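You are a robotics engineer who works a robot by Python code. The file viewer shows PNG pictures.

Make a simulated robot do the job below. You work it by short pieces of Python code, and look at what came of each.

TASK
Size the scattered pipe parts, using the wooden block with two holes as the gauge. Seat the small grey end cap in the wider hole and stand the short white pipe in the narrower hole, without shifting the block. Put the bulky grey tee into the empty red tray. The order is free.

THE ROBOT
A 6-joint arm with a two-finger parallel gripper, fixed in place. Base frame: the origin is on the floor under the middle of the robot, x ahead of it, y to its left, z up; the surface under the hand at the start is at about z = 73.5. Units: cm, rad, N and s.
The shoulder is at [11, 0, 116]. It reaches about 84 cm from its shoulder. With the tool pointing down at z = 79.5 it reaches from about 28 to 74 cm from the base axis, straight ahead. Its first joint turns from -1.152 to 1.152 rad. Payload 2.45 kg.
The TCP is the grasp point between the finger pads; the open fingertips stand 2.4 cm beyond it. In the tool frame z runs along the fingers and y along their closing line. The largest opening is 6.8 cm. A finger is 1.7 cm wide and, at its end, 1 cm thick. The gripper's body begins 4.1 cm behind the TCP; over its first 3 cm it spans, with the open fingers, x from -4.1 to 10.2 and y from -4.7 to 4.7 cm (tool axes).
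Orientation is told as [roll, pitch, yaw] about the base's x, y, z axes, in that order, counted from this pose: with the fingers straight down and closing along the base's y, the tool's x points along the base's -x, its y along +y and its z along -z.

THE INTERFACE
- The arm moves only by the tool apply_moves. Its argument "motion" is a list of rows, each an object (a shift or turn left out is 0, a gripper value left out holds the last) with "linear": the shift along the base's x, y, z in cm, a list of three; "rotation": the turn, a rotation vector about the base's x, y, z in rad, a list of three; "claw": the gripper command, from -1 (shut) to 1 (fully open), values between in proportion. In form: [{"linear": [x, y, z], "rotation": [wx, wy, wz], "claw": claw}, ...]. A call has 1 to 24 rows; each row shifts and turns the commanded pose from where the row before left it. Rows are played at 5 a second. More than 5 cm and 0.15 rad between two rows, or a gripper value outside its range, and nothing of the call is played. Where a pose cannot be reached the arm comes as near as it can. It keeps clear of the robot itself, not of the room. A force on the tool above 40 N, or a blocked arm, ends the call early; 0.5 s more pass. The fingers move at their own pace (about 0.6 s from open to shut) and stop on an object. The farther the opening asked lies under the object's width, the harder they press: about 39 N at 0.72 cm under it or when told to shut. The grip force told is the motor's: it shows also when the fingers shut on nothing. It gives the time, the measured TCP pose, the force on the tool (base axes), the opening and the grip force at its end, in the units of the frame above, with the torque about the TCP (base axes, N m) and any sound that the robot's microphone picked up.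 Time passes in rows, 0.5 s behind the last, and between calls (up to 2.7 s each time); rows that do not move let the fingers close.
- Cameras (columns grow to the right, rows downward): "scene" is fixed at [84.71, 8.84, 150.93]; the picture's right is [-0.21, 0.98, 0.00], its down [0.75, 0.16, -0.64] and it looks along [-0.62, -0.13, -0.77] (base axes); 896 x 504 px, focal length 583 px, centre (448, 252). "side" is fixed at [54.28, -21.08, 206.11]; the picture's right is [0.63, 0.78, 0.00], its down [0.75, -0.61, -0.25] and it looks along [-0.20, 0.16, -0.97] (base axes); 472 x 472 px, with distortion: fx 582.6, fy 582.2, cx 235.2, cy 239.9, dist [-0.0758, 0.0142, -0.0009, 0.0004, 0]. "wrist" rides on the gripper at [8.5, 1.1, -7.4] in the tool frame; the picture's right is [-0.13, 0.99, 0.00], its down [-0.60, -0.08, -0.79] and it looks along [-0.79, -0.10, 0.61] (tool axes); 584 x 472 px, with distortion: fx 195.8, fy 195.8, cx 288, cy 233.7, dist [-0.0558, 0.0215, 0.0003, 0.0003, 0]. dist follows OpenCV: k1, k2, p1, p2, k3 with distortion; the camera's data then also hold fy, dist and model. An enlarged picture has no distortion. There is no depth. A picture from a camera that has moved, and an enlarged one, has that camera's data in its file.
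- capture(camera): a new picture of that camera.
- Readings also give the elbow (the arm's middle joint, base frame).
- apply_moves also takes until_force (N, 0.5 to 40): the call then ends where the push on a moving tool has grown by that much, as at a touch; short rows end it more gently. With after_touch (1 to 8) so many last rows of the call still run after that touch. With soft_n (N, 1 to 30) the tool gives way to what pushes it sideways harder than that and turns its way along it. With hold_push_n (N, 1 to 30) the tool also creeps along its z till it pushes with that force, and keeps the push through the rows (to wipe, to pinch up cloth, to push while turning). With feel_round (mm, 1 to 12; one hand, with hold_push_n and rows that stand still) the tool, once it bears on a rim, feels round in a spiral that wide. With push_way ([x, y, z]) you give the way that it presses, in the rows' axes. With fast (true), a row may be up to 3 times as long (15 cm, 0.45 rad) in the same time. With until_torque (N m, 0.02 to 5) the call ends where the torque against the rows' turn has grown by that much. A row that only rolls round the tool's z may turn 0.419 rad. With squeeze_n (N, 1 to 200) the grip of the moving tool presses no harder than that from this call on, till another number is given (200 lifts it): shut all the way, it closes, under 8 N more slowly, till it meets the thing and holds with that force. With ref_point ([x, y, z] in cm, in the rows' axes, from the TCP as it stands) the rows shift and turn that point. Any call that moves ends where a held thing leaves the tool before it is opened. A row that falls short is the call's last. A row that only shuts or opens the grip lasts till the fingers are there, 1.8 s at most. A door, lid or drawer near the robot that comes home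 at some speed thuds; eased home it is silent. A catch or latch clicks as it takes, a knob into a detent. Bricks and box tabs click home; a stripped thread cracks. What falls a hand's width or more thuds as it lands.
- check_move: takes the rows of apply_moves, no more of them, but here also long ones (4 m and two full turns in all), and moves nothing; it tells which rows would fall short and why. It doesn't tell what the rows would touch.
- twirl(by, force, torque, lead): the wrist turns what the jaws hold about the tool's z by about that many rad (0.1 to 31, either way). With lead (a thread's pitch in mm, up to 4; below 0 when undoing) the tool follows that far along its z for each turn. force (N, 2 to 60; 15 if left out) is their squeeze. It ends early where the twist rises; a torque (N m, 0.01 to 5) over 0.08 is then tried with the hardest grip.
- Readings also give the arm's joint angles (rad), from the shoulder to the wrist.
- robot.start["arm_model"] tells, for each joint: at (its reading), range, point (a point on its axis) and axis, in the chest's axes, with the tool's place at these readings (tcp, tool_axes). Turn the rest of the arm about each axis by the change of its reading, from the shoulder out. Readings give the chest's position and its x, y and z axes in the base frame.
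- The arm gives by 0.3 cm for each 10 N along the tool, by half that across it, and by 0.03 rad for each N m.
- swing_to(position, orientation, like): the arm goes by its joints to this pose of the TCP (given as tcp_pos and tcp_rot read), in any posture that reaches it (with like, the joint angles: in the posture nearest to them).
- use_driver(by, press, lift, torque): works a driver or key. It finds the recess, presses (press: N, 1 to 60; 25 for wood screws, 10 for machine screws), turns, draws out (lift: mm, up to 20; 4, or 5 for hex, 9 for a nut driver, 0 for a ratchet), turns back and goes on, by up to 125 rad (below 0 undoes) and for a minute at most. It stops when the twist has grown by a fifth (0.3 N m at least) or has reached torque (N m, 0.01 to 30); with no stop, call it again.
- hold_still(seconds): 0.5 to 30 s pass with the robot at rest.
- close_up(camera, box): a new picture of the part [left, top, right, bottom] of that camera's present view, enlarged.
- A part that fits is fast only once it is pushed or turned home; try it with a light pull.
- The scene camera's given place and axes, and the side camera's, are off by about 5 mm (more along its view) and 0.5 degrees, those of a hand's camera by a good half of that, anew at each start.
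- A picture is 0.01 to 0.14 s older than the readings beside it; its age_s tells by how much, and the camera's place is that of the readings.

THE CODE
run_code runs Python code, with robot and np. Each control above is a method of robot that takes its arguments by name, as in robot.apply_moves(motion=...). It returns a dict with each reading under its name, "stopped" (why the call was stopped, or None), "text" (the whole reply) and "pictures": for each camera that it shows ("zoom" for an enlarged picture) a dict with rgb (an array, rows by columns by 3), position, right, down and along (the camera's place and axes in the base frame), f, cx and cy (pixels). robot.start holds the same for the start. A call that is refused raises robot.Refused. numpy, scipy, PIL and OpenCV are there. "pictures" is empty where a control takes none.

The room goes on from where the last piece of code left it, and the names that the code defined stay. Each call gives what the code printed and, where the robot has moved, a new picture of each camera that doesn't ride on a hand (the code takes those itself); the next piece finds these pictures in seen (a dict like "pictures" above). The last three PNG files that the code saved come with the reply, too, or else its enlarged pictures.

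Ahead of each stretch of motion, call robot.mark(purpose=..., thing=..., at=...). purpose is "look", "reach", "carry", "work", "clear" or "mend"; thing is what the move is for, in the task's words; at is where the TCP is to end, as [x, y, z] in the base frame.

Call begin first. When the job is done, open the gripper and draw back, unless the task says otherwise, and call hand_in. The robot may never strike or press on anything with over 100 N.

Request:
begin()

```text
The code runs in /workdir/runs/start0.
t: 0.0
tcp_pos: [43.4, 3.62, 101.61]
tcp_rot: [-0.001, 0.001, 0.001]
force: [0.2, 0.3, 0.0]
ft_torque: [0.0, 0.0, 0.04]
gripper_width: 6.8
gripper_force: 0.0
joint angles: [-0.112, 0.255, 0.0, 2.283, 0.0, 0.606, 0.112]
elbow: [21.64, 1.04, 145.75]
chest position: [11.05, 0.09, 115.98]
chest axes: [[1.0, -0.0002, 0.0], [0.0002, 1.0, 0.0], [0.0, 0.0, 1.0]]
at 0 s; pictures: scene, side
```

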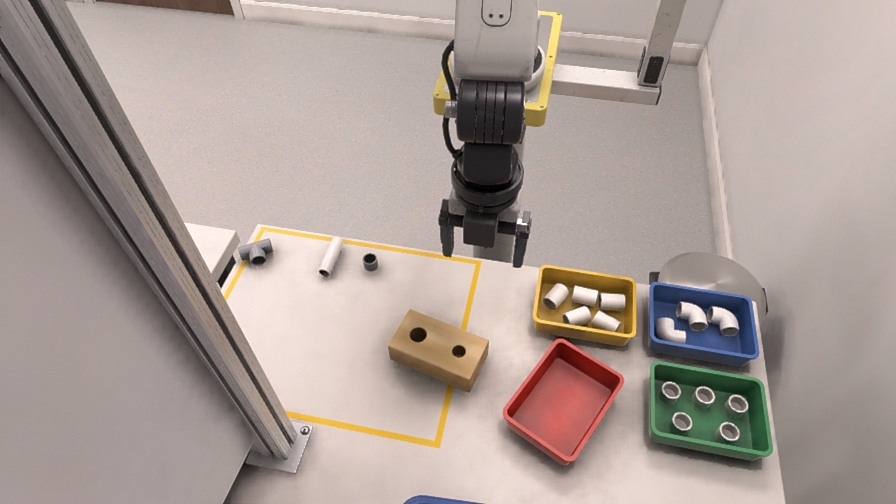

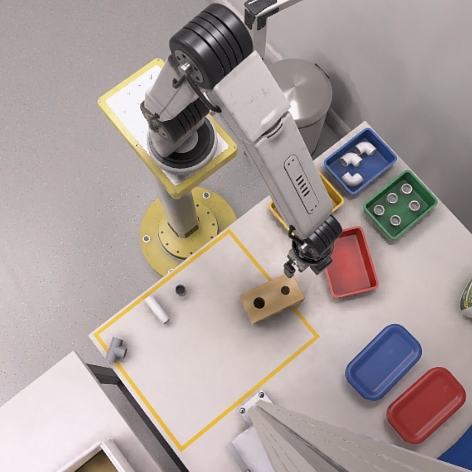

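```python
import cv2, json
from PIL import Image
print(robot.start.keys())
for k,v in robot.start.items():
    if k not in ('pictures',): print(k, v)
for k,v in robot.start['pictures'].items():
    print(k, {a:b for a,b in v.items() if a!='rgb'})
Z={}
def zoom(name,cam,box):
    r=robot.close_up(camera=cam,box=box)
    p=r['pictures']['zoom']
    Z[name]=p
    Image.fromarray(p['rgb']).save(name+'.png')
    print(name,p['rgb'].shape,{a:b for a,b in p.items() if a!='rgb'})
    return p
zoom('s_parts','scene',[300,215,400,295])
zoom('s_block','scene',[375,295,505,400])
zoom('s_tee','scene',[220,220,295,280])
```

```text
dict_keys(['stopped', 'text', 't', 'tcp_pos', 'tcp_rot', 'force', 'ft_torque', 'gripper_width', 'gripper_force', 'joint angles', 'elbow', 'chest position', 'chest axes', 'pictures', 'arm_model'])
stopped None
text t: 0.0
tcp_pos: [43.4, 3.62, 101.61]
tcp_rot: [-0.001, 0.001, 0.001]
force: [0.2, 0.3, 0.0]
ft_torque: [0.0, 0.0, 0.04]
gripper_width: 6.8
gripper_force: 0.0
joint angles: [-0.112, 0.255, 0.0, 2.283, 0.0, 0.606, 0.112]
elbow: [21.64, 1.04, 145.75]
chest position: [11.05, 0.09, 115.98]
chest axes: [[1.0, -0.0002, 0.0], [0.0002, 1.0, 0.0], [0.0, 0.0, 1.0]]
t 0.0
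tcp_pos [43.4, 3.62, 101.61]
tcp_rot [-0.001, 0.001, 0.001]
force [0.2, 0.3, 0.0]
ft_torque [0.0, 0.0, 0.04]
gripper_width 6.8
gripper_force 0.0
joint angles [-0.112, 0.255, 0.0, 2.283, 0.0, 0.606, 0.112]
elbow [21.64, 1.04, 145.75]
chest position [11.05, 0.09, 115.98]
chest axes [[1.0, -0.0002, 0.0], [0.0002, 1.0, 0.0], [0.0, 0.0, 1.0]]
arm_model {'at': [-0.11153, 0.25447, 0.0, 2.28219, 0.00017, 0.60511, 0.11153], 'range': [[-1.11701, 1.11701], [-0.31416, 2.70526], [0.0, 0.0], [0.03491, 2.56563], [-2.86234, 2.86234], [-2.00713, 2.00713], [-3.00197, 3.00197]], 'point': [[0.0, 0.0, -11.8], [0.0, 0.0, 0.0], [2.38, 0.27, 9.2], [10.68, 1.2, 29.94], [19.23, 2.15, 22.54], [32.42, 3.63, 3.34], [32.42, 3.63, -3.26]], 'axis': [[0.0, 0.0, -1.0], [-0.1113, 0.9938, 0.0], [0.0, 0.0, 0.0], [-0.1113, 0.9938, 0.0], [0.5652, 0.0633, -0.8225], [-0.1112, 0.9938, 0.0001], [-0.0001, 0.0001, -1.0]], 'slides': [False, False, False, False, False, False, False], 'tcp': [32.42, 3.63, -14.36], 'tool_axes': [[-1.0, 0.0, 0.0001], [0.0, 1.0, 0.0001], [-0.0001, 0.0001, -1.0]]}
scene {'position': array([ 84.71,   8.84, 150.93]), 'right': array([-0.211 ,  0.9775,  0.    ]), 'down': array([ 0.753 ,  0.1625, -0.6376]), 'along': array([-0.6233, -0.1345, -0.7704]), 'f': 583.2, 'cx': 448.0, 'cy': 252.0, 'age_s': 0.038}
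wrist {'position': array([ 35.1 ,   4.79, 109.01]), 'right': array([0.1297, 0.9916, 0.001 ]), 'down': array([ 0.604 , -0.0799,  0.793 ]), 'along': array([ 0.7864, -0.1023, -0.6092]), 'f': 195.8, 'cx': 288.0, 'cy': 233.7, 'fy': 195.8, 'dist': array([-0.0558,  0.0215,  0.0003,  0.0003,  0.    ]), 'model': 'radial', 'age_s': 0.038}
side {'position': array([ 54.28, -21.08, 206.11]), 'right': array([0.6275, 0.7786, 0.    ]), 'down': array([ 0.7534, -0.6072, -0.2524]), 'along': array([-0.1966,  0.1584, -0.9676]), 'f': 582.6, 'cx': 235.2, 'cy': 239.9, 'fy': 582.2, 'dist': array([-0.0758,  0.0142, -0.0009,  0.0004,  0.    ]), 'model': 'radial', 'age_s': 0.016}
s_parts (504, 896, 3) {'position': array([ 84.71,   8.84, 150.93]), 'right': array([-0.211 ,  0.9775,  0.    ]), 'down': array([ 0.753 ,  0.1625, -0.6376]), 'along': array([-0.6233, -0.1345, -0.7704]), 'f': 3674.3, 'cx': 1065.4, 'cy': 233.1, 'age_s': 0.038}
s_block (504, 896, 3) {'position': array([ 84.71,   8.84, 150.93]), 'right': array([-0.211 ,  0.9775,  0.    ]), 'down': array([ 0.753 ,  0.1625, -0.6376]), 'along': array([-0.6233, -0.1345, -0.7704]), 'f': 2799.5, 'cx': 486.4, 'cy': -206.4, 'age_s': 0.038}
s_tee (504, 896, 3) {'position': array([ 84.71,   8.84, 150.93]), 'right': array([-0.211 ,  0.9775,  0.    ]), 'down': array([ 0.753 ,  0.1625, -0.6376]), 'along': array([-0.6233, -0.1345, -0.7704]), 'f': 4899.1, 'cx': 2048.2, 'cy': 268.8, 'age_s': 0.038}
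at 0 s; pictures: s_parts.png, s_block.png, s_tee.png
```

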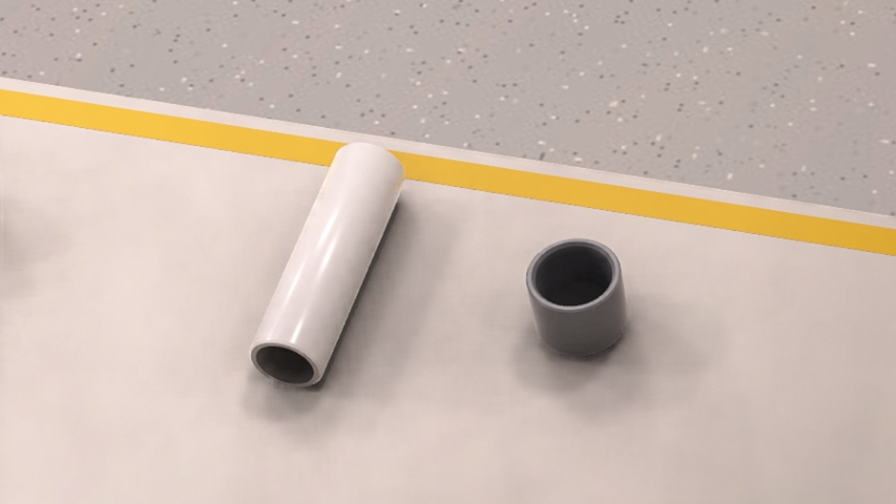

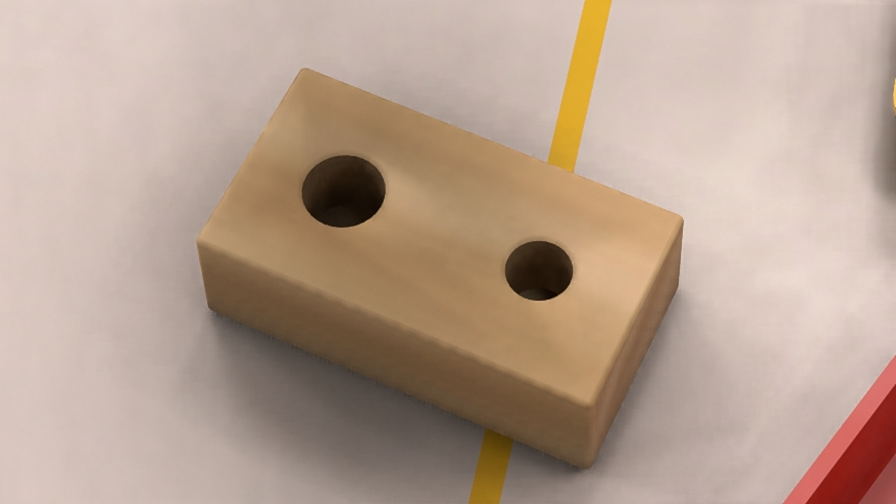

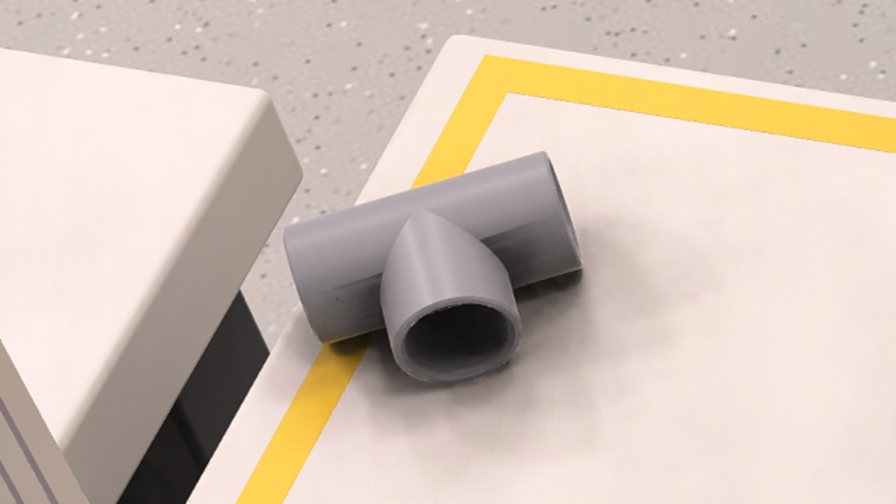

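```python
zoom('d_parts','side',[130,270,200,340])
zoom('d_block','side',[232,258,312,338])
zoom('d_tee','side',[80,315,150,385])
```

```text
d_parts (472, 472, 3) {'position': array([ 54.28, -21.08, 206.11]), 'right': array([0.6275, 0.7786, 0.    ]), 'down': array([ 0.7534, -0.6072, -0.2524]), 'along': array([-0.1966,  0.1584, -0.9676]), 'f': 3897.7, 'cx': 707.7, 'cy': -201.9, 'age_s': 0.016}
d_block (472, 472, 3) {'position': array([ 54.28, -21.08, 206.11]), 'right': array([0.6275, 0.7786, 0.    ]), 'down': array([ 0.7534, -0.6072, -0.2524]), 'along': array([-0.1966,  0.1584, -0.9676]), 'f': 3418.5, 'cx': 19.4, 'cy': -106.4, 'age_s': 0.016}
d_tee (472, 472, 3) {'position': array([ 54.28, -21.08, 206.11]), 'right': array([0.6275, 0.7786, 0.    ]), 'down': array([ 0.7534, -0.6072, -0.2524]), 'along': array([-0.1966,  0.1584, -0.9676]), 'f': 3852.3, 'cx': 1037.3, 'cy': -499.0, 'age_s': 0.016}
at 0 s; pictures: d_parts.png, d_block.png, d_tee.png
```

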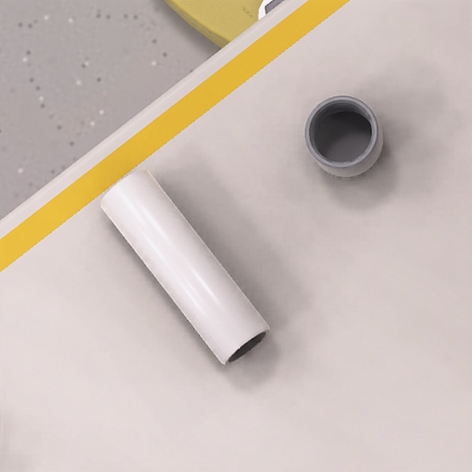

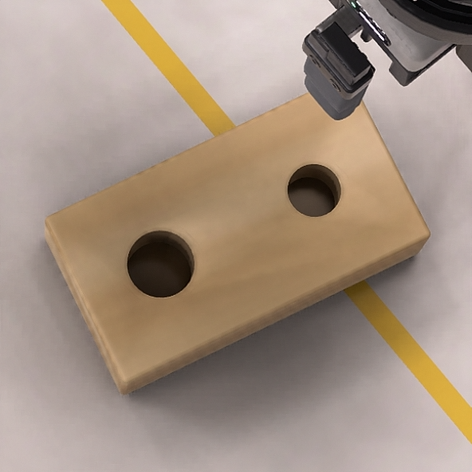

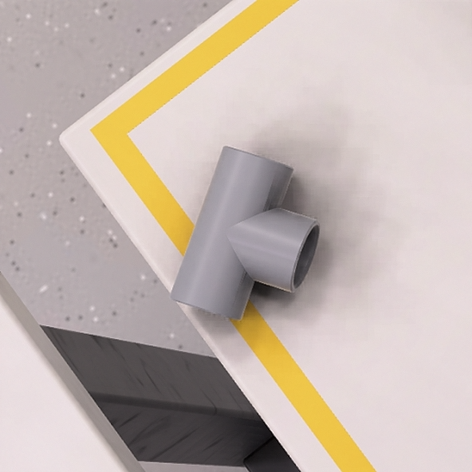

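```python
r=robot.capture(camera='wrist'); Z['w0']=r['pictures']['wrist']; Image.fromarray(Z['w0']['rgb']).save('w0.png')
zoom('s_tray','scene',[490,325,640,475])
zoom('d_tray','side',[300,215,390,305])
```

```text
s_tray (504, 896, 3) {'position': array([ 84.71,   8.84, 150.93]), 'right': array([-0.211 ,  0.9775,  0.    ]), 'down': array([ 0.753 ,  0.1625, -0.6376]), 'along': array([-0.6233, -0.1345, -0.7704]), 'f': 1959.6, 'cx': 54.9, 'cy': -245.3, 'age_s': 0.038}
d_tray (472, 472, 3) {'position': array([ 54.28, -21.08, 206.11]), 'right': array([0.6275, 0.7786, 0.    ]), 'down': array([ 0.7534, -0.6072, -0.2524]), 'along': array([-0.1966,  0.1584, -0.9676]), 'f': 3024.8, 'cx': -336.6, 'cy': 130.7, 'age_s': 0.016}
at 0 s; pictures: w0.png, s_tray.png, d_tray.png
```

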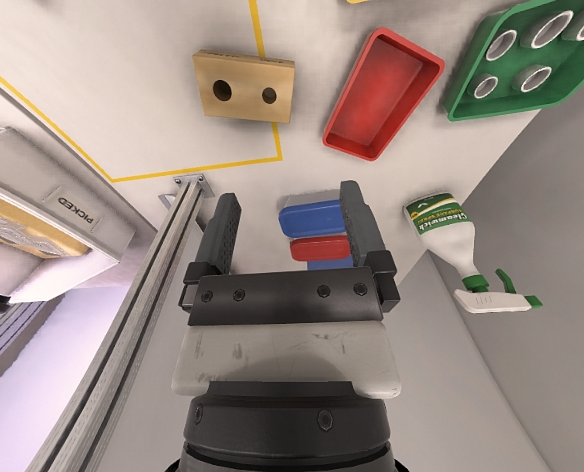

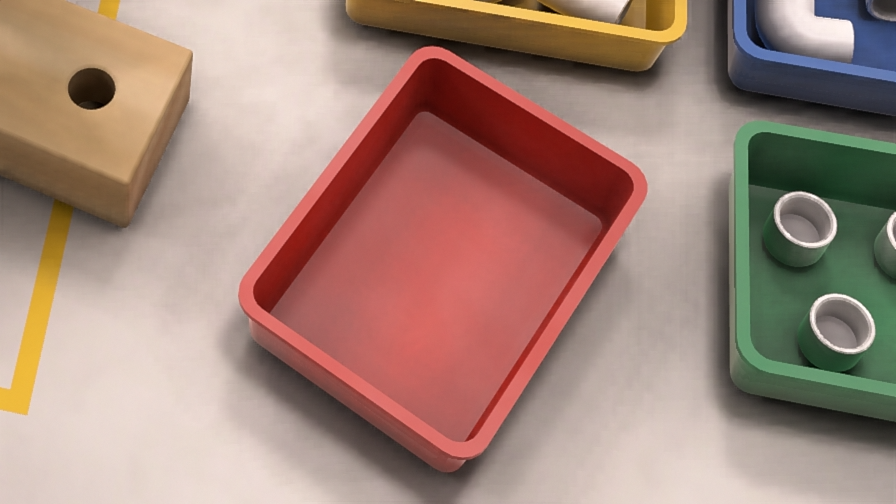

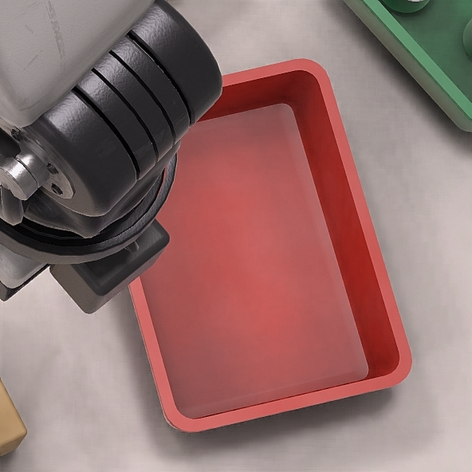

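```python
zoom('d_lids','side',[335,310,472,460])
zoom('w_block','wrist',[180,30,310,140])
zoom('w_fing','wrist',[170,160,410,340])
```

```text
d_lids (472, 472, 3) {'position': array([ 54.28, -21.08, 206.11]), 'right': array([0.6275, 0.7786, 0.    ]), 'down': array([ 0.7534, -0.6072, -0.2524]), 'along': array([-0.1966,  0.1584, -0.9676]), 'f': 1770.6, 'cx': -275.6, 'cy': -214.0, 'age_s': 0.016}
w_block (475, 584, 3) {'position': array([ 35.1 ,   4.79, 109.01]), 'right': array([0.1297, 0.9916, 0.001 ]), 'down': array([ 0.604 , -0.0799,  0.793 ]), 'along': array([ 0.7864, -0.1023, -0.6092]), 'f': 796.7, 'cx': 473.9, 'cy': 860.9, 'age_s': 0.038}
w_fing (475, 584, 3) {'position': array([ 35.1 ,   4.79, 109.01]), 'right': array([0.1297, 0.9916, 0.001 ]), 'down': array([ 0.604 , -0.0799,  0.793 ]), 'along': array([ 0.7864, -0.1023, -0.6092]), 'f': 462.9, 'cx': 287.2, 'cy': 197.4, 'age_s': 0.038}
at 0 s; pictures: d_lids.png, w_block.png, w_fing.png
```

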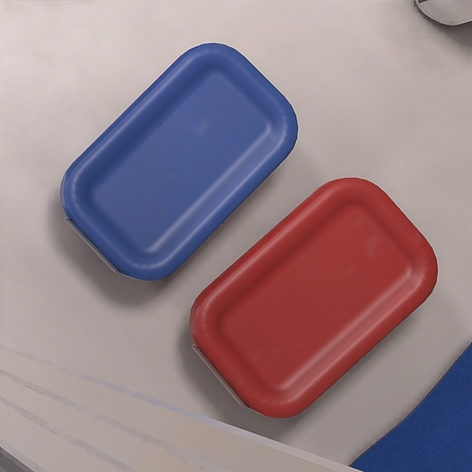

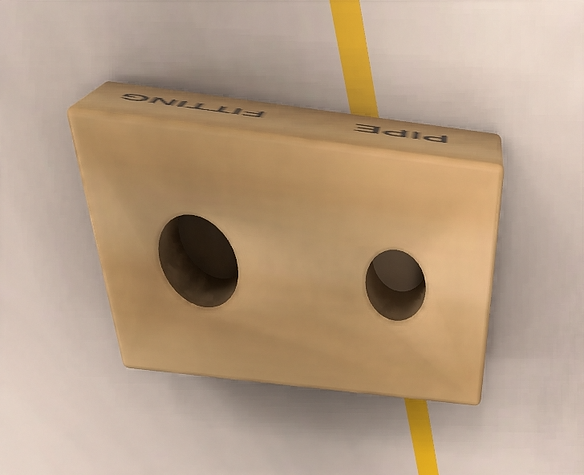

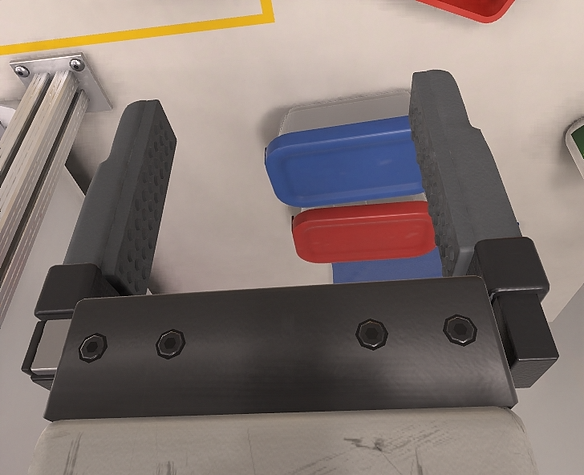

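```python
from scipy.optimize import least_squares
from scipy.spatial.transform import Rotation as Rot
def ray(p,u,v):
    if 'dist' in p:
        K=np.array([[p['f'],0,p['cx']],[0,p.get('fy',p['f']),p['cy']],[0,0,1]])
        x,y=cv2.undistortPoints(np.array([[[u,v]]],float),K,np.array(p['dist'])).ravel()
    else:
        x=(u-p['cx'])/p['f']; y=(v-p['cy'])/p['f']
    d=p['along']+x*p['right']+y*p['down']
    return np.array(p['position']),d/np.linalg.norm(d)
def onz(p,u,v,z):
    o,d=ray(p,u,v); return o+d*(z-o[2])/d[2]
def proj(p,X):
    X=np.atleast_2d(X)-p['position']
    x=X@p['right']/(X@p['along']); y=X@p['down']/(X@p['along'])
    if 'dist' in p:
        k1,k2,p1,p2,k3=p['dist']; r2=x*x+y*y; s=1+k1*r2+k2*r2*r2+k3*r2**3
        x,y=x*s+2*p1*x*y+p2*(r2+2*x*x),y*s+p1*(r2+2*y*y)+2*p2*x*y
    return np.stack([p['cx']+p['f']*x,p['cy']+p.get('fy',p['f'])*y],-1)
def tri(obs):
    A=np.zeros((3,3));b=np.zeros(3);rs=[]
    for n,u,v in obs:
        o,d=ray(Z[n],u,v); M=np.eye(3)-np.outer(d,d); A+=M;b+=M@o; rs.append((o,M))
    X=np.linalg.solve(A,b)
    return X.round(2),[round(float(np.linalg.norm(M@(X-o))),2) for o,M in rs]
np.set_printoptions(suppress=True,precision=3,linewidth=150)
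print('wide',tri([('s_block',343.5,191),('d_block',160.5,263.5),('w_block',198.5,260.5)]))
print('narrow',tri([('s_block',539,270.5),('d_block',314.5,190),('w_block',395.5,285)]))
print('wide',tri([('s_block',343.5,191),('d_block',160.5,263.5)]))
print('narrow',tri([('s_block',539,270.5),('d_block',314.5,190)]))
print('cap top',tri([('s_parts',574,275),('d_parts',341,131)]))
print('pipe near end',tri([('s_parts',285.5,364),('d_parts',247,346)]))
print('tape corner',tri([('s_tee',486,54),('d_tee',90,129)]), tri([('s_tee',507,92),('d_tee',127,133)]))
print('tee branch',tri([('s_tee',457,339),('d_tee',307,256)]))
print('tee apex',tri([('s_tee',418,208),('d_tee',227,233)]))
print('block corners',tri([('s_block',303,68),('d_block',45,217),('w_block',67,110)]),tri([('s_block',197,240),('d_block',122,392),('w_block',122,367)]),tri([('s_block',592,406),('d_block',431,235),('w_block',481,404)]))
```

```text
wide (array([42.48, -4.9 , 78.59]), [0.3, 0.41, 0.16])
narrow (array([43.95,  1.31, 78.69]), [0.35, 0.41, 0.26])
wide (array([42.73, -4.87, 79.11]), [0.32, 0.32])
narrow (array([44.24,  1.37, 79.31]), [0.32, 0.32])
cap top (array([ 29.12, -16.47,  76.94]), [0.32, 0.32])
pipe near end (array([ 32.65, -23.28,  75.76]), [0.34, 0.34])
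tape corner (array([ 24.31, -38.06,  74.52]), [0.33, 0.33]) (array([ 25.22, -37.17,  74.54]), [0.31, 0.31])
tee branch (array([ 32.56, -34.69,  75.88]), [0.33, 0.33])
tee apex (array([ 30.48, -36.15,  77.08]), [0.36, 0.36])
block corners (array([38.53, -7.14, 78.77]), [0.26, 0.33, 0.08]) (array([45.12, -8.88, 78.43]), [0.5, 0.62, 0.17]) (array([47.94,  3.62, 78.6 ]), [0.41, 0.47, 0.29])
at 0 s; pictures: none, as the robot has not moved
```

```python
Z['scene0']=robot.start['pictures']['scene'];Z['side0']=robot.start['pictures']['side']
print('neighbour table',tri([('s_tee',265,92),('side0',75,352)]))
print('post base',onz(Z['scene0'],285,447,74),onz(Z['scene0'],297,436,74),onz(Z['side0'],255,410,74), onz(Z['w0'],190,185,74))
print('tray rim',tri([('s_tray',238,296),('d_tray',176,427),('w0',323,143)]),tri([('s_tray',467,457),('d_tray',408,377),('w0',374,160)]),tri([('s_tray',647,185),('d_tray',319,63),('w0',444,62)]))
print('tray floor',tri([('s_tray',603,220),('d_tray',291,105)]))
zoom('s_grip','scene',[420,190,550,275])
zoom('d_grip','side',[270,220,350,300])
zoom('s_left','scene',[150,200,520,500])
```

```text
neighbour table (array([ 24.37, -43.94,  71.92]), [0.45, 0.45])
post base [ 60.264 -18.798  74.   ] [ 58.493 -17.791  74.   ] [ 60.188 -20.28   74.   ] [ 59.626 -20.559  74.   ]
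tray rim (array([51.73,  8.66, 78.42]), [0.44, 0.44, 0.34]) (array([56.21, 17.88, 78.02]), [0.62, 0.57, 0.47]) (array([43.39, 24.19, 77.69]), [0.69, 0.59, 0.71])
tray floor (array([44.44, 22.76, 76.92]), [0.34, 0.34])
s_grip (504, 896, 3) {'position': array([ 84.71,   8.84, 150.93]), 'right': array([-0.211,  0.978,  0.   ]), 'down': array([ 0.753,  0.163, -0.638]), 'along': array([-0.623, -0.135, -0.77 ]), 'f': 3458.2, 'cx': 228.6, 'cy': 367.6, 'age_s': 0.038}
d_grip (472, 472, 3) {'position': array([ 54.28, -21.08, 206.11]), 'right': array([0.627, 0.779, 0.   ]), 'down': array([ 0.753, -0.607, -0.252]), 'along': array([-0.197,  0.158, -0.968]), 'f': 3418.5, 'cx': -204.4, 'cy': 117.2, 'age_s': 0.016}
s_left (504, 896, 3) {'position': array([ 84.71,   8.84, 150.93]), 'right': array([-0.211,  0.978,  0.   ]), 'down': array([ 0.753,  0.163, -0.638]), 'along': array([-0.623, -0.135, -0.77 ]), 'f': 979.8, 'cx': 637.8, 'cy': 87.4, 'age_s': 0.038}
at 0 s; pictures: s_grip.png, d_grip.png, s_left.png
```

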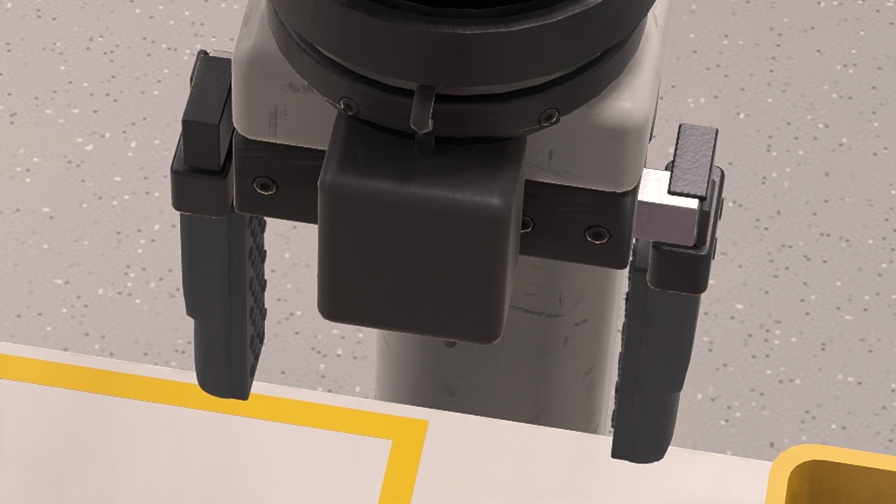

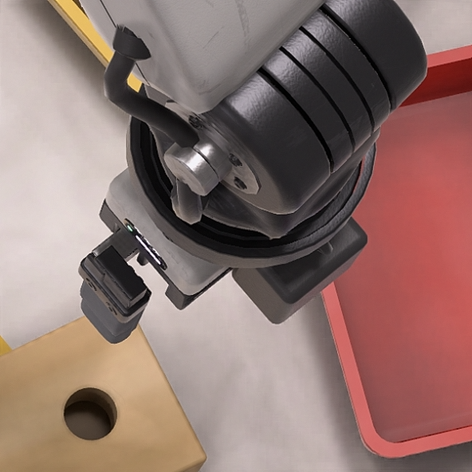

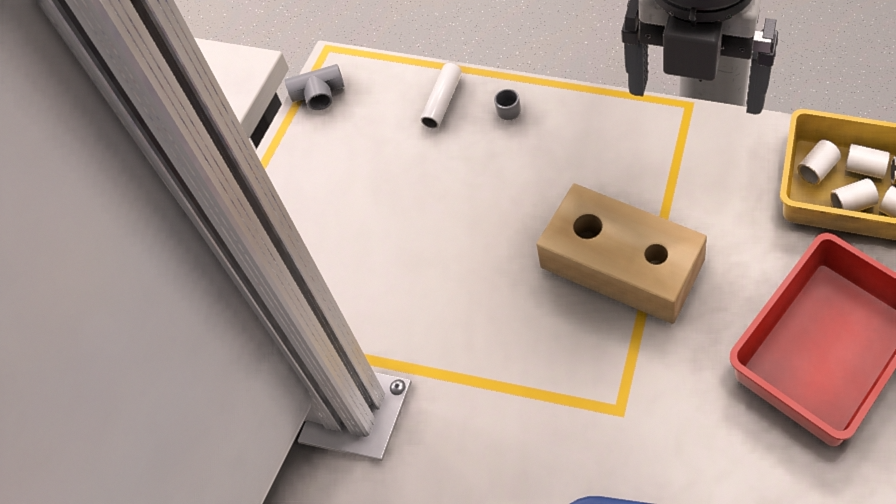

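```python
from scipy.ndimage import map_coordinates, gaussian_filter, gaussian_filter1d
R0=np.diag([-1.,1,-1])
def Rtool(rpy): return Rot.from_euler('xyz',rpy).as_matrix()@R0
state={'pos':np.array(robot.start['tcp_pos']),'rot':np.array(robot.start['tcp_rot'])}
for n,p in Z.items():
    p['cam']='wrist' if n[0]=='w' else ('side' if (n[0]=='d' or n=='side0') else 'scene')
    p['tcp']=state['pos'].copy(); p['R']=Rtool(state['rot'])
def zoom(name,cam,box=None,save=True):
    if box is None:
        p=robot.capture(camera=cam)['pictures'][cam]
    else:
        p=robot.close_up(camera=cam,box=[int(round(b)) for b in box])['pictures']['zoom']
    p['cam']=cam;p['tcp']=state['pos'].copy(); p['R']=Rtool(state['rot'])
    Z[name]=p
    if save: Image.fromarray(p['rgb']).save(name+'.png')
    return p
def zoom_at(name,base,X,half,save=False):
    p=Z[base]; u,v=proj(p,X)[0]; H,W=p['rgb'].shape[:2]
    hw=half*W/H
    u=np.clip(u,hw,W-hw); v=np.clip(v,half,H-half)
    return zoom(name,p['cam'],[u-hw,v-half,u+hw,v+half],save)
for n,pts in [('scene0',[(261,227),(481,261),(438,446)]),('side0',[(93,334),(230,230),(319,337),(182,450)]),('w0',[(282,160),(110,182)])]:
    print(n,[onz(Z[n],u,v,73.5)[:2] for u,v in pts])
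p=Z['w0']; Rt=p['R']
print(Rt.T@(p['position']-p['tcp']),Rt.T@p['right'],Rt.T@p['down'],Rt.T@p['along'])
# finger tips in the pictures
def toolpt(p,x): return p['tcp']+np.atleast_2d(x)@p['R'].T
def draw(name,polys,out=None,p=None,scale=1,pts=None):
    p=p or Z[name]; im=Z[name]['rgb'].copy()
    if scale!=1: im=cv2.resize(im,None,fx=scale,fy=scale,interpolation=cv2.INTER_CUBIC)
    for P in polys:
        uv=(proj(p,P)+0.5)*scale-0.5
        cv2.polylines(im,[np.round(uv*16).astype(np.int32)],False,(0,255,0),1,cv2.LINE_AA,4)
    if pts is not None:
        for q in pts: cv2.circle(im,tuple(np.round(((q+0.5)*scale-0.5)*16).astype(int)),16,(255,0,0),-1,cv2.LINE_AA,4)
    if out: Image.fromarray(im).save(out)
    return im
def fing(p,w):
    return [toolpt(p,[[-.85,s*w/2,-2],[-.85,s*w/2,2.4],[.85,s*w/2,2.4],[.85,s*w/2,-2]]) for s in(-1,1)]
for n in ['s_grip','d_grip','w_fing']: draw(n,fing(Z[n],6.8),'o_'+n+'.png',scale=1 if n=='s_grip' else 2)
```

```text
scene0 [array([ 23.447, -38.562]), array([22.823,  1.23 ]), array([55.614,  1.179])]
side0 [array([ 24.283, -38.418]), array([24.681,  1.19 ]), array([56.928,  1.128]), array([ 56.842, -38.002])]
w0 [array([56.684,  0.785]), array([ 56.514, -38.753])]
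[ 8.306  1.171 -7.393] [-0.131  0.991 -0.002] [-0.603 -0.081 -0.794] [-0.787 -0.102  0.609]
at 0 s; pictures: o_s_grip.png, o_d_grip.png, o_w_fing.png
```

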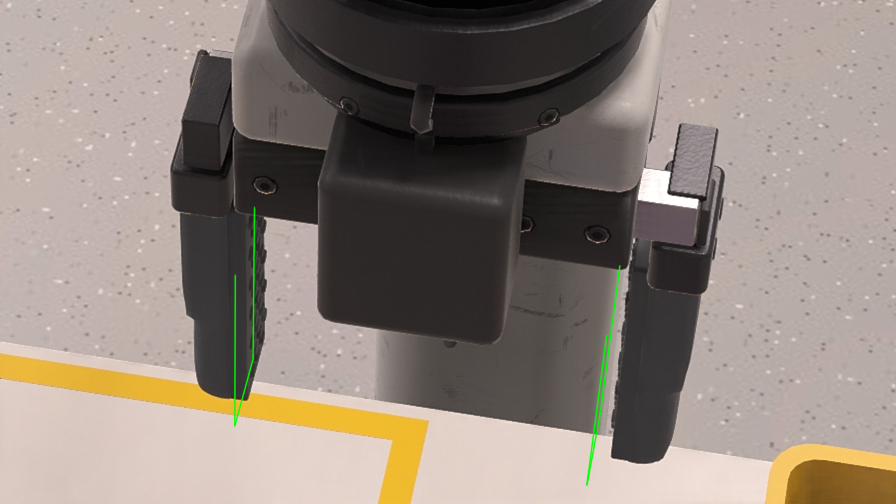

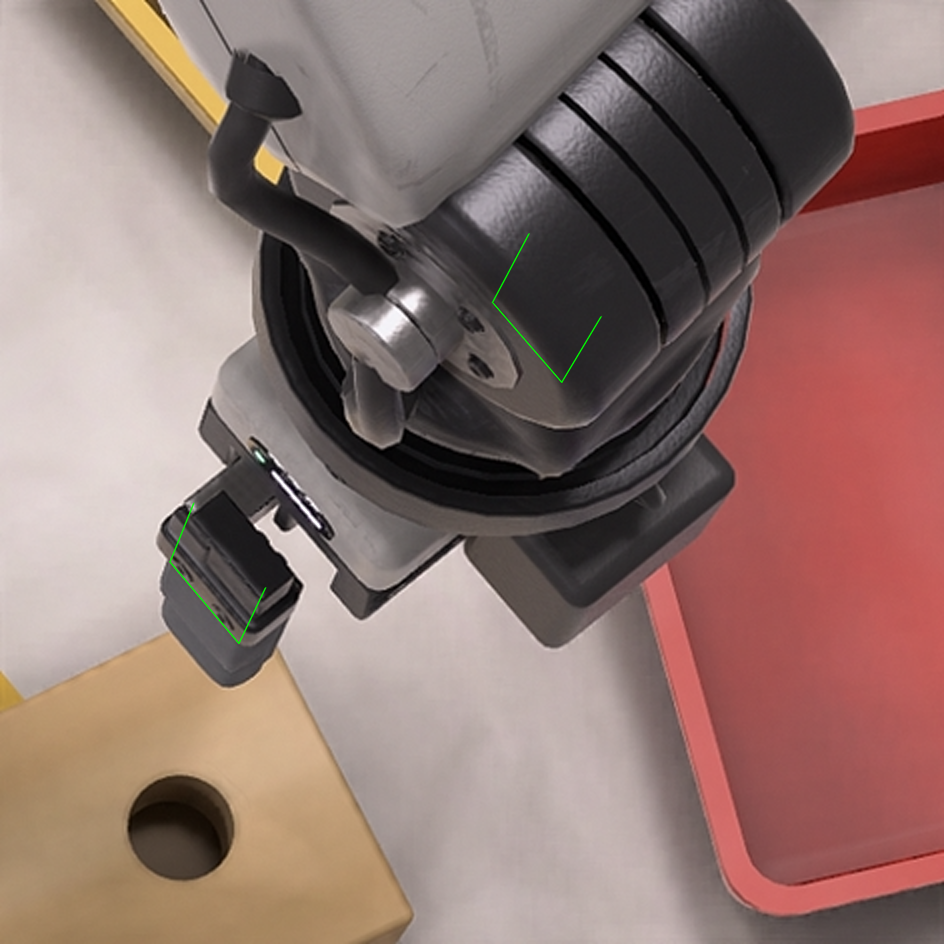

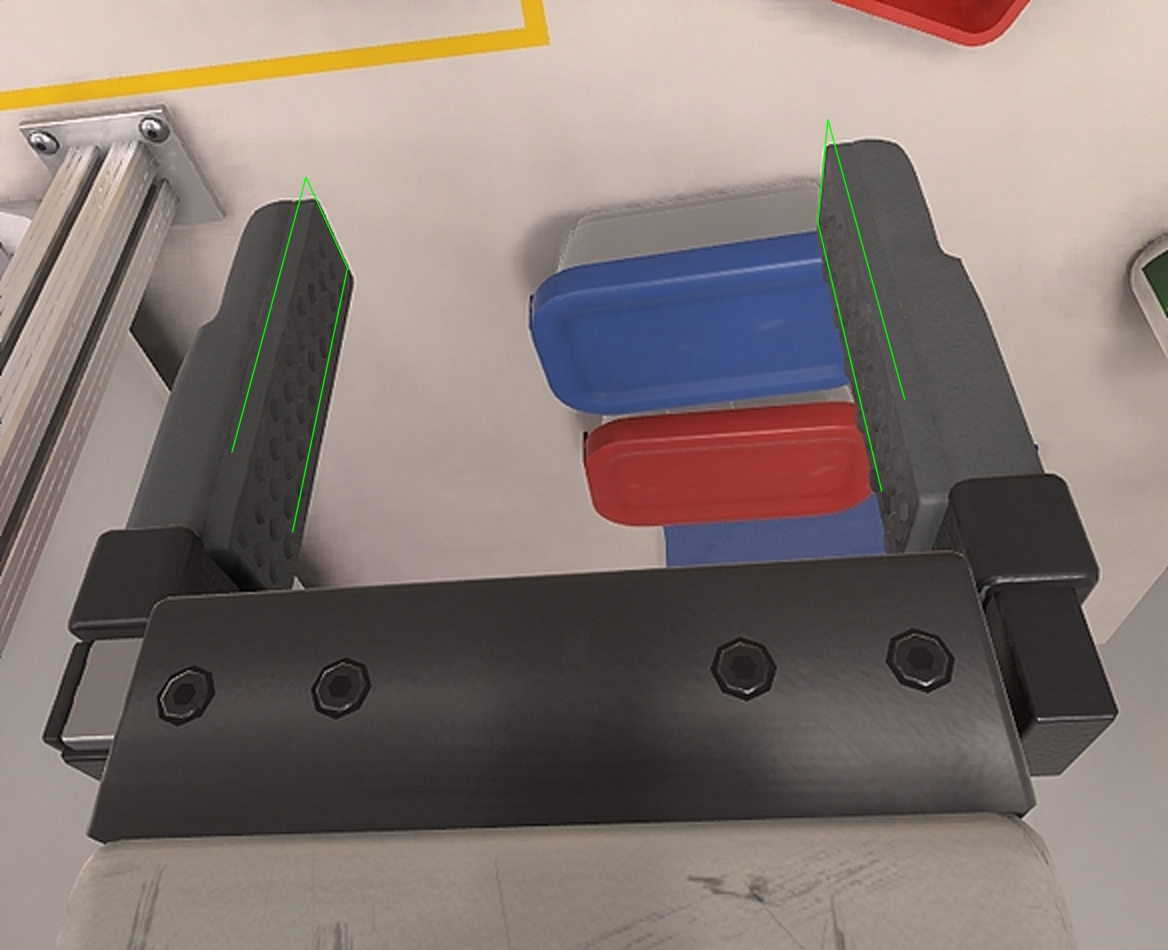

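```python
zoom('s_c2','scene',[406,220,555,304],False);zoom('s_c3','scene',[363,400,512,484],False)
zoom('d_c2','side',[190,195,270,275],False);zoom('d_c3','side',[275,297,355,377],False);zoom('d_c4','side',[142,392,222,472],False)
zoom('w_c3','wrist',[232,120,331,200],False);zoom('w_c4','wrist',[62,140,161,220],False)
def mosaic(ims,out,cols):
    h=max(i.shape[0] for i in ims);w=max(i.shape[1] for i in ims);rows=-(-len(ims)//cols)
    M=np.zeros((rows*h,cols*w,3),np.uint8)
    for k,i in enumerate(ims): M[k//cols*h:k//cols*h+i.shape[0],k%cols*w:k%cols*w+i.shape[1]]=i
    Image.fromarray(M).save(out)
G=dict(scene=np.zeros(6),side=np.zeros(6),wrist=np.zeros(6),zt=np.array([73.5]),
       tape=np.array([24.,56.8,-38.6,1.1,0.9,0.0]),zb=np.array([78.2]),wide=np.array([42.5,-5,1.26]),narrow=np.array([44,1.3,1.01]),
       cap=np.array([29,-16.6,2.4,1.2,0.95]))
def cor(p,G):
    c=G[p['cam']]; q=dict(p); dR=Rot.from_rotvec(c[3:]).as_matrix()
    if p['cam']=='wrist':
        dR=p['R']@dR@p['R'].T; q['position']=p['position']+p['R']@c[:3]
    else: q['position']=p['position']+c[:3]
    if p['cam']=='wrist' and p.get('pose') in G:
        e=G[p['pose']]; E=Rot.from_rotvec(e[3:]).as_matrix(); q['position']=p['tcp']+E@(q['position']-p['tcp'])+e[:3]; dR=E@dR
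    for k in('right','down','along'): q[k]=dR@p[k]
    return q
def tapecorner(G,i,inner):
    x0,x1,y0,y1,w,a=G['tape']; w=w*inner
    P=np.array([[x0+w,y0+w],[x0+w,y1-w],[x1-w,y1-w],[x1-w,y0+w]])[i%4]
    c=np.array([40,-19.]);P=c+np.array([[np.cos(a),-np.sin(a)],[np.sin(a),np.cos(a)]])@(P-c)
    return np.array([P[0],P[1],G['zt'][0]])
mosaic([Z[n]['rgb'] for n in['s_c2','s_c3']],'m1.png',1)
mosaic([Z[n]['rgb'] for n in['d_c2','d_c3','d_c4']],'m2.png',3)
mosaic([Z[n]['rgb'] for n in['w_c3','w_c4']],'m3.png',2)
```

```text
at 0 s; pictures: m1.png, m2.png, m3.png
```

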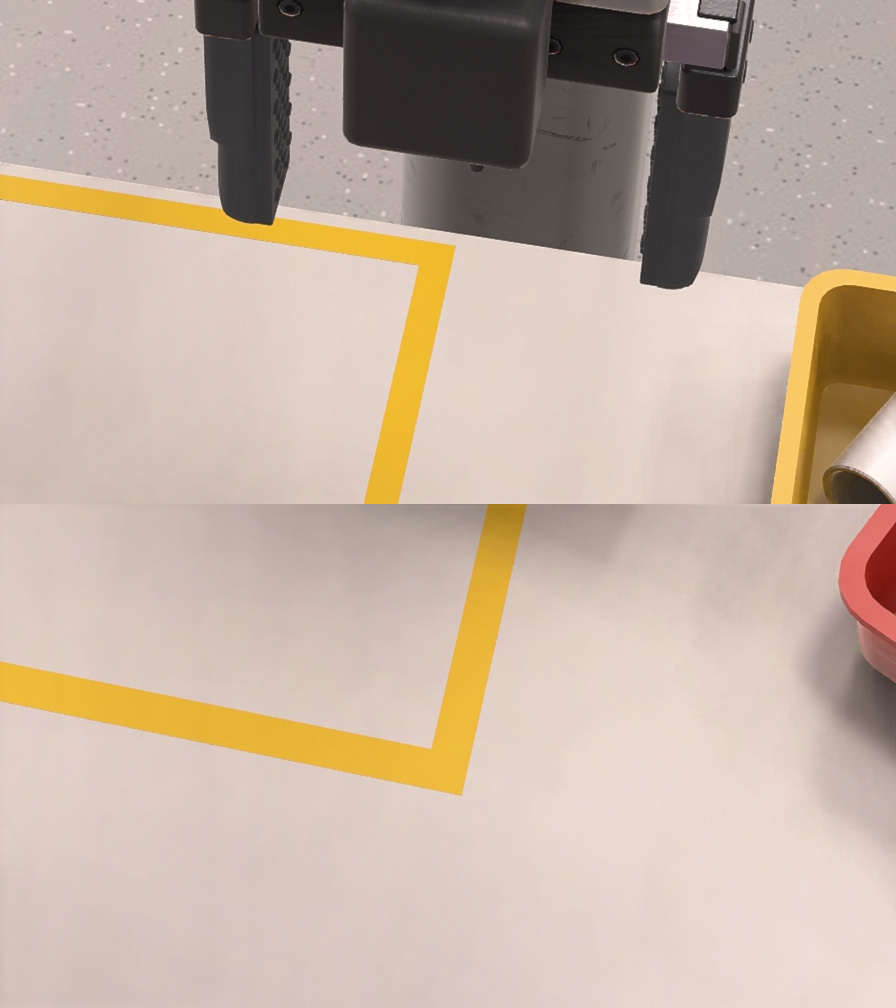

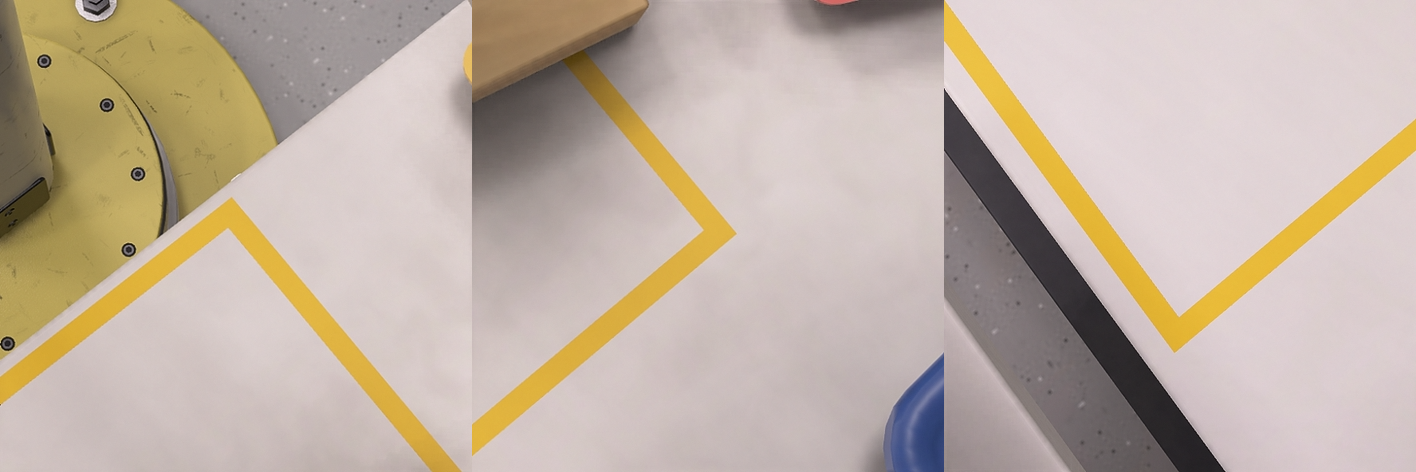

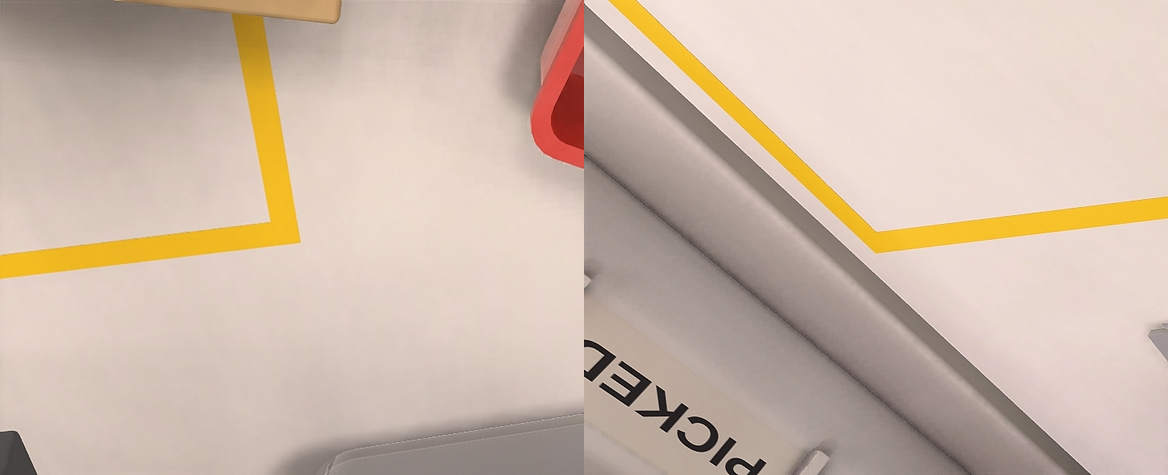

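```python
PO=[] # (pic, fn(G), uv, sigma)
def addc(n,i,o,inn):
    PO.append((n,lambda G,i=i:tapecorner(G,i,0),np.array(o,float),1.)); PO.append((n,lambda G,i=i:tapecorner(G,i,1),np.array(inn,float),1.))
addc('s_tee',0,(486,54),(507,92));addc('d_tee',0,(90,129),(127,133))
addc('s_c2',1,(455.5,245),(418.5,265));addc('d_c2',1,(232,197),(228,228.5))
addc('s_c3',2,(462,795-504),(431,749-504));addc('d_c3',2,(737-472,233.5),(703-472,231));addc('w_c3',2,(300.5,242),(270,222))
addc('d_c4',3,(1175-944,353),(1179-944,317.5));addc('w_c4',3,(877-584,253),(877.5-584,232))
for n,a,b in [('s_block',(343.5,191),(539,270.5)),('d_block',(160.5,263.5),(314.5,190)),('w_block',(198.5,260.5),(395.5,285))]:
    PO.append((n,lambda G:np.r_[G['wide'][:2],G['zb']],np.array(a,float),1.5));PO.append((n,lambda G:np.r_[G['narrow'][:2],G['zb']],np.array(b,float),1.5))
for n,a in [('s_parts',(574,275)),('d_parts',(341,131))]:
    PO.append((n,lambda G:np.r_[G['cap'][:2],G['zt']+G['cap'][2]],np.array(a,float),1.5))
G['tip']=np.array([0.68,3.42,2.35])
def tipfn(n,sx,sy): return lambda G:toolpt(Z[n],G['tip']*[sx,sy,1])[0]
for n,sx,sy,uv in [('s_grip',-1,-1,(249,400)),('s_grip',-1,1,(611,459)),('w_fing',1,-1,(158,99.5)),('w_fing',1,1,(413.5,72)),('w_fing',-1,-1,(176.5,139)),('w_fing',-1,1,(409,113))]:
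    PO.append((n,tipfn(n,sx,sy),np.array(uv,float),3.))
PRI=dict(scene=(np.zeros(6),np.array([.5,.5,.6,.009,.009,.009])),side=(np.zeros(6),np.array([.5,.5,.8,.009,.009,.009])),
 wrist=(np.zeros(6),np.array([.3,.3,.3,.005,.005,.005])),zt=(np.array([73.5]),np.array([.3])),tip=(np.array([.7,3.4,2.4]),np.array([.1,.05,.05])))
EO=[] # edge observations (pic, fn(G,p)->pts, uv, normals, sigma)
def fit(keys,po=None,eo=None,verbose=True):
    po=PO if po is None else po; eo=EO if eo is None else eo
    sz=[len(G[k]) for k in keys]; x0=np.concatenate([G[k] for k in keys])
    def un(x):
        g=dict(G);i=0
        for k,s in zip(keys,sz): g[k]=x[i:i+s];i+=s
        return g
    def res(x):
        g=un(x);C={};r=[]
        for n,fn,uv,s in po:
            if n not in C:C[n]=cor(Z[n],g)
            r.append((proj(C[n],fn(g))[0]-uv)/s)
        for n,fn,uv,nr,s,tag in eo:
            if n not in C:C[n]=cor(Z[n],g)
            e=((proj(C[n],fn(g,C[n]))-uv)*nr).sum(1)
            e=np.sign(e)*np.sqrt(0.49*np.log1p(e*e/0.49)+1e-12)
            r.append(e/s)
        for k in keys:
            if k in PRI: r.append((g[k]-PRI[k][0])/PRI[k][1])
        r.append((x-x0)*1e-2)
        return np.concatenate(r)
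    s=least_squares(res,x0,x_scale='jac'); G.update(un(s.x))
    sd=un(np.sqrt(np.diag(np.linalg.inv(s.jac.T@s.jac))))
    if verbose:
        print('cost',s.cost,len(s.fun))
        for k in keys: print(k,np.array2string(G[k],precision=4),'+-',np.array2string(sd[k],precision=4))
fit(['scene','side','wrist','zt','tape','zb','wide','narrow','cap','tip'])
for n,fn,uv,s in PO: print(n,(proj(cor(Z[n],G),fn(G))[0]-uv).round(1),end='; ')
```

```text
cost 7.713407429886853 126
scene [-0.3097  0.1574 -0.4246 -0.0116 -0.0077 -0.0026] +- [0.2351 0.1675 0.2998 0.0012 0.0028 0.0036]
side [-0.0376 -0.1868 -0.3577 -0.0015  0.0047  0.001 ] +- [0.3785 0.3746 0.5119 0.0028 0.003  0.0035]
wrist [ 0.429   0.0245 -0.2174  0.0018  0.0019  0.0003] +- [0.0989 0.0577 0.1052 0.0017 0.0041 0.0035]
zt [73.4774] +- [0.1805]
tape [ 23.6819  56.3985 -38.8145   0.8644   0.9015   0.0012] +- [0.1689 0.1385 0.2113 0.0503 0.0118 0.0035]
zb [77.5023] +- [0.1589]
wide [42.1403 -5.3746  1.26  ] +- [  0.0968   0.0664 100.    ]
narrow [43.6401  0.9434  1.01  ] +- [  0.0908   0.0512 100.    ]
cap [ 28.414  -17.0988   1.9751   1.2      0.95  ] +- [  0.1599   0.1296   0.1136 100.     100.    ]
tip [0.7541 3.4534 2.4011] +- [0.0456 0.0292 0.0486]
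s_tee [-0.7  0.2]; s_tee [ 0.9 -0.3]; d_tee [0.  0.2]; d_tee [-0.   0.2]; s_c2 [-0.2  0.1]; s_c2 [-0.5 -0.1]; d_c2 [-0.3  0.3]; d_c2 [ 0.2 -0.7]; s_c3 [-0.3  0.5]; s_c3 [ 0.3 -0.3]; d_c3 [-0.4  0.6]; d_c3 [ 0.6 -0.5]; w_c3 [0.1 0.3]; w_c3 [ 0.6 -0.4]; d_c4 [-0.3 -0.1]; d_c4 [ 0.1 -0.4]; w_c4 [-0.3  0.2]; w_c4 [-0.  -0.1]; s_block [ 0.5 -0.2]; s_block [0.2 0.2]; d_block [0.1 0.2]; d_block [-0.   0.4]; w_block [-0.4  0.3]; w_block [-0.1 -0.3]; s_parts [ 0. -0.]; d_parts [-0.  0.]; s_grip [1.2 0.5]; s_grip [ 0.  -1.6]; w_fing [ 0.9 -0.6]; w_fing [-1.1 -0. ]; w_fing [-0.3 -1.7]; w_fing [-0.9  1.8];
at 0 s; pictures: none, as the robot has not moved
```

```python
def C(n): return cor(Z[n],G)
def tri(obs):
    A=np.zeros((3,3));b=np.zeros(3);rs=[]
    for n,u,v in obs:
        o,d=ray(C(n),u,v); M=np.eye(3)-np.outer(d,d); A+=M;b+=M@o; rs.append((o,M))
    X=np.linalg.solve(A,b)
    return X.round(2),[round(float(np.linalg.norm(M@(X-o))),2) for o,M in rs]
def basis(a):
    a=a/np.linalg.norm(a); u=np.cross([0,0,1.],a) if abs(a[2])<.9 else np.cross([0,1.,0],a); u/=np.linalg.norm(u); return a,u,np.cross(a,u)
def circ(c,r,t,a=np.array([0,0,1.])):
    a,u,v=basis(a); return c+r*(np.outer(np.cos(t),u)+np.outer(np.sin(t),v))
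def sil(p,A,B,r,side,t):
    a=(B-A)/np.linalg.norm(B-A); d=p['position']-A; d=d-a*(d@a); D=np.linalg.norm(d); d/=D; e=np.cross(a,d)
    c=r/D; n=c*d+side*np.sqrt(1-c*c)*e
    return A+np.outer(t,B-A)+r*n
def measure(n,curve,t,W=4,sig=None,tag='',thr=4,add=True,pol=0):
    # curve(G,p,t)->3D pts
    p=C(n); H,Wd=p['rgb'].shape[:2]
    P=curve(G,p,t); uv=proj(p,P); tg=proj(p,curve(G,p,t+1e-4))-uv; tg/=np.linalg.norm(tg,axis=1)[:,None]; nr=np.c_[-tg[:,1],tg[:,0]]
    ok=(uv[:,0]>W+3)&(uv[:,0]<Wd-W-4)&(uv[:,1]>W+3)&(uv[:,1]<H-W-4)&((P-p['position'])@p['along']>0)
    if 'sm' not in Z[n]: Z[n]['sm']=gaussian_filter(Z[n]['rgb'].astype(float),(0.8,0.8,0))
    s=np.arange(-W,W+.01,.25); q=uv[:,None]+s[None,:,None]*nr[:,None]
    prof=np.stack([map_coordinates(Z[n]['sm'][...,c],[q[...,1]-.5,q[...,0]-.5],order=3,mode='nearest') for c in range(3)],-1)
    gr=np.gradient(prof,.25,axis=1); g=np.linalg.norm(gr,axis=2)
    if pol: g=g*(pol*gr.sum(2)>0)
    k=g.argmax(1); i=np.arange(len(t))
    ok&=(k>0)&(k<len(s)-1)&(g[i,k]>thr); k=np.clip(k,1,len(s)-2)
    off=s[k]+.25*.5*(g[i,k-1]-g[i,k+1])/(g[i,k-1]-2*g[i,k]+g[i,k+1]-1e-9)
    m=(uv+off[:,None]*nr)[ok]; tt=t[ok]
    EO[:]=[e for e in EO if not(e[0]==n and e[5]==tag)]
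    if ok.sum()>=4 and add: EO.append((n,lambda G,p,tt=tt:curve(G,p,tt),m,nr[ok],sig or 0.2*np.sqrt(ok.sum()),tag))
    return m
T=np.linspace(0,2*np.pi,72,endpoint=False); L=np.linspace(.08,.92,30)
cw=lambda G,p,t:circ(np.r_[G['wide'][:2],G['zb']],G['wide'][2],t)
cn=lambda G,p,t:circ(np.r_[G['narrow'][:2],G['zb']],G['narrow'][2],t)
print('pipe end',tri([('s_parts',285.5,364),('d_parts',247,346)]), onz(C('d_parts'),124,185,74.38),onz(C('s_parts'),370,163,74.38))
print('tee',tri([('s_tee',457,339),('d_tee',307,256)]),tri([('s_tee',418,208),('d_tee',227,233)]),onz(C('d_tee'),259,157,74.7),onz(C('d_tee'),207,309,74.7))
print('tray rim',tri([('s_tray',238,296),('d_tray',176,427)]),tri([('s_tray',467,457),('d_tray',408,377)]),tri([('s_tray',647,185),('d_tray',319,63)]))
print('tray inner',[onz(C('s_tray'),u,v,77.5) for u,v in[(252,297),(464,444),(634,186),(432,58)]])
print('floor',[onz(C('d_tray'),u,v,73.8) for u,v in[(291,105),(368,376)]],onz(C('s_tray'),423,111,73.8))
print('neighbour table',tri([('s_tee',265,92),('side0',75,352)]))
for it in range(2):
    for n in['s_block','d_block','w_block']:
        measure(n,cw,T,tag='wide');measure(n,cn,T,tag='narrow')
    fit(['wide','narrow','zb'],verbose=it)
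G['hd']=np.array([2.6,2.4])
fw=lambda G,p,t:circ(np.r_[G['wide'][:2],G['zb']-G['hd'][0]],G['wide'][2],t)
fn_=lambda G,p,t:circ(np.r_[G['narrow'][:2],G['zb']-G['hd'][1]],G['narrow'][2],t)
ims=[]
for c,k in[(cw,'wide'),(cn,'narrow')]:
  for n in['s_block','d_block','w_block']:
    p=C(n);u,v=proj(p,np.r_[G[k][:2],G['zb']])[0].astype(int)
    im=(255*(Z[n]['rgb'][v-55:v+55,u-55:u+55]/255.)**.5).astype(np.uint8); im=cv2.resize(im,None,fx=4,fy=4,interpolation=cv2.INTER_CUBIC)
    for d,col in[(0,(0,255,0)),(2,(255,0,0)),(2.5,(0,255,255)),(3,(0,0,255))]:
        for q in (proj(p,circ(np.r_[G[k][:2],G['zb']-d],G[k][2],T[::2]))-[u-55,v-55])*4: cv2.circle(im,tuple(q.astype(int)),1,col,-1)
    ims.append(im)
mosaic(ims,'m1.png',3)
```

```text
pipe end (array([ 32.03, -23.97,  74.46]), [0.0, 0.0]) [ 25.036 -23.936  74.38 ] [ 24.958 -24.079  74.38 ]
tee (array([ 32.01, -35.42,  74.87]), [0.01, 0.01]) (array([ 29.92, -36.88,  76.08]), [0.04, 0.04]) [ 28.311 -34.766  74.7  ] [ 31.296 -39.064  74.7  ]
tray rim (array([51.48,  8.38, 77.42]), [0.01, 0.01]) (array([56.07, 17.59, 77.5 ]), [0.05, 0.05]) (array([43.25, 24.03, 77.18]), [0.04, 0.04])
tray inner [array([51.457,  8.917, 77.5  ]), array([55.579, 17.491, 77.5  ]), array([43.603, 23.403, 77.5  ]), array([39.267, 14.852, 77.5  ])]
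floor [array([43.626, 22.956, 73.8  ]), array([55.005, 17.32 , 73.8  ])] [39.736 15.001 73.8  ]
neighbour table (array([ 23.78, -44.75,  70.95]), [0.11, 0.11])
cost 11.47942260854794 503
wide [42.1746 -5.3713  1.2658] +- [0.0061 0.0062 0.0043]
narrow [43.6607  0.941   1.0074] +- [0.0062 0.0059 0.0043]
zb [77.5447] +- [0.0106]
at 0 s; pictures: m1.png
```

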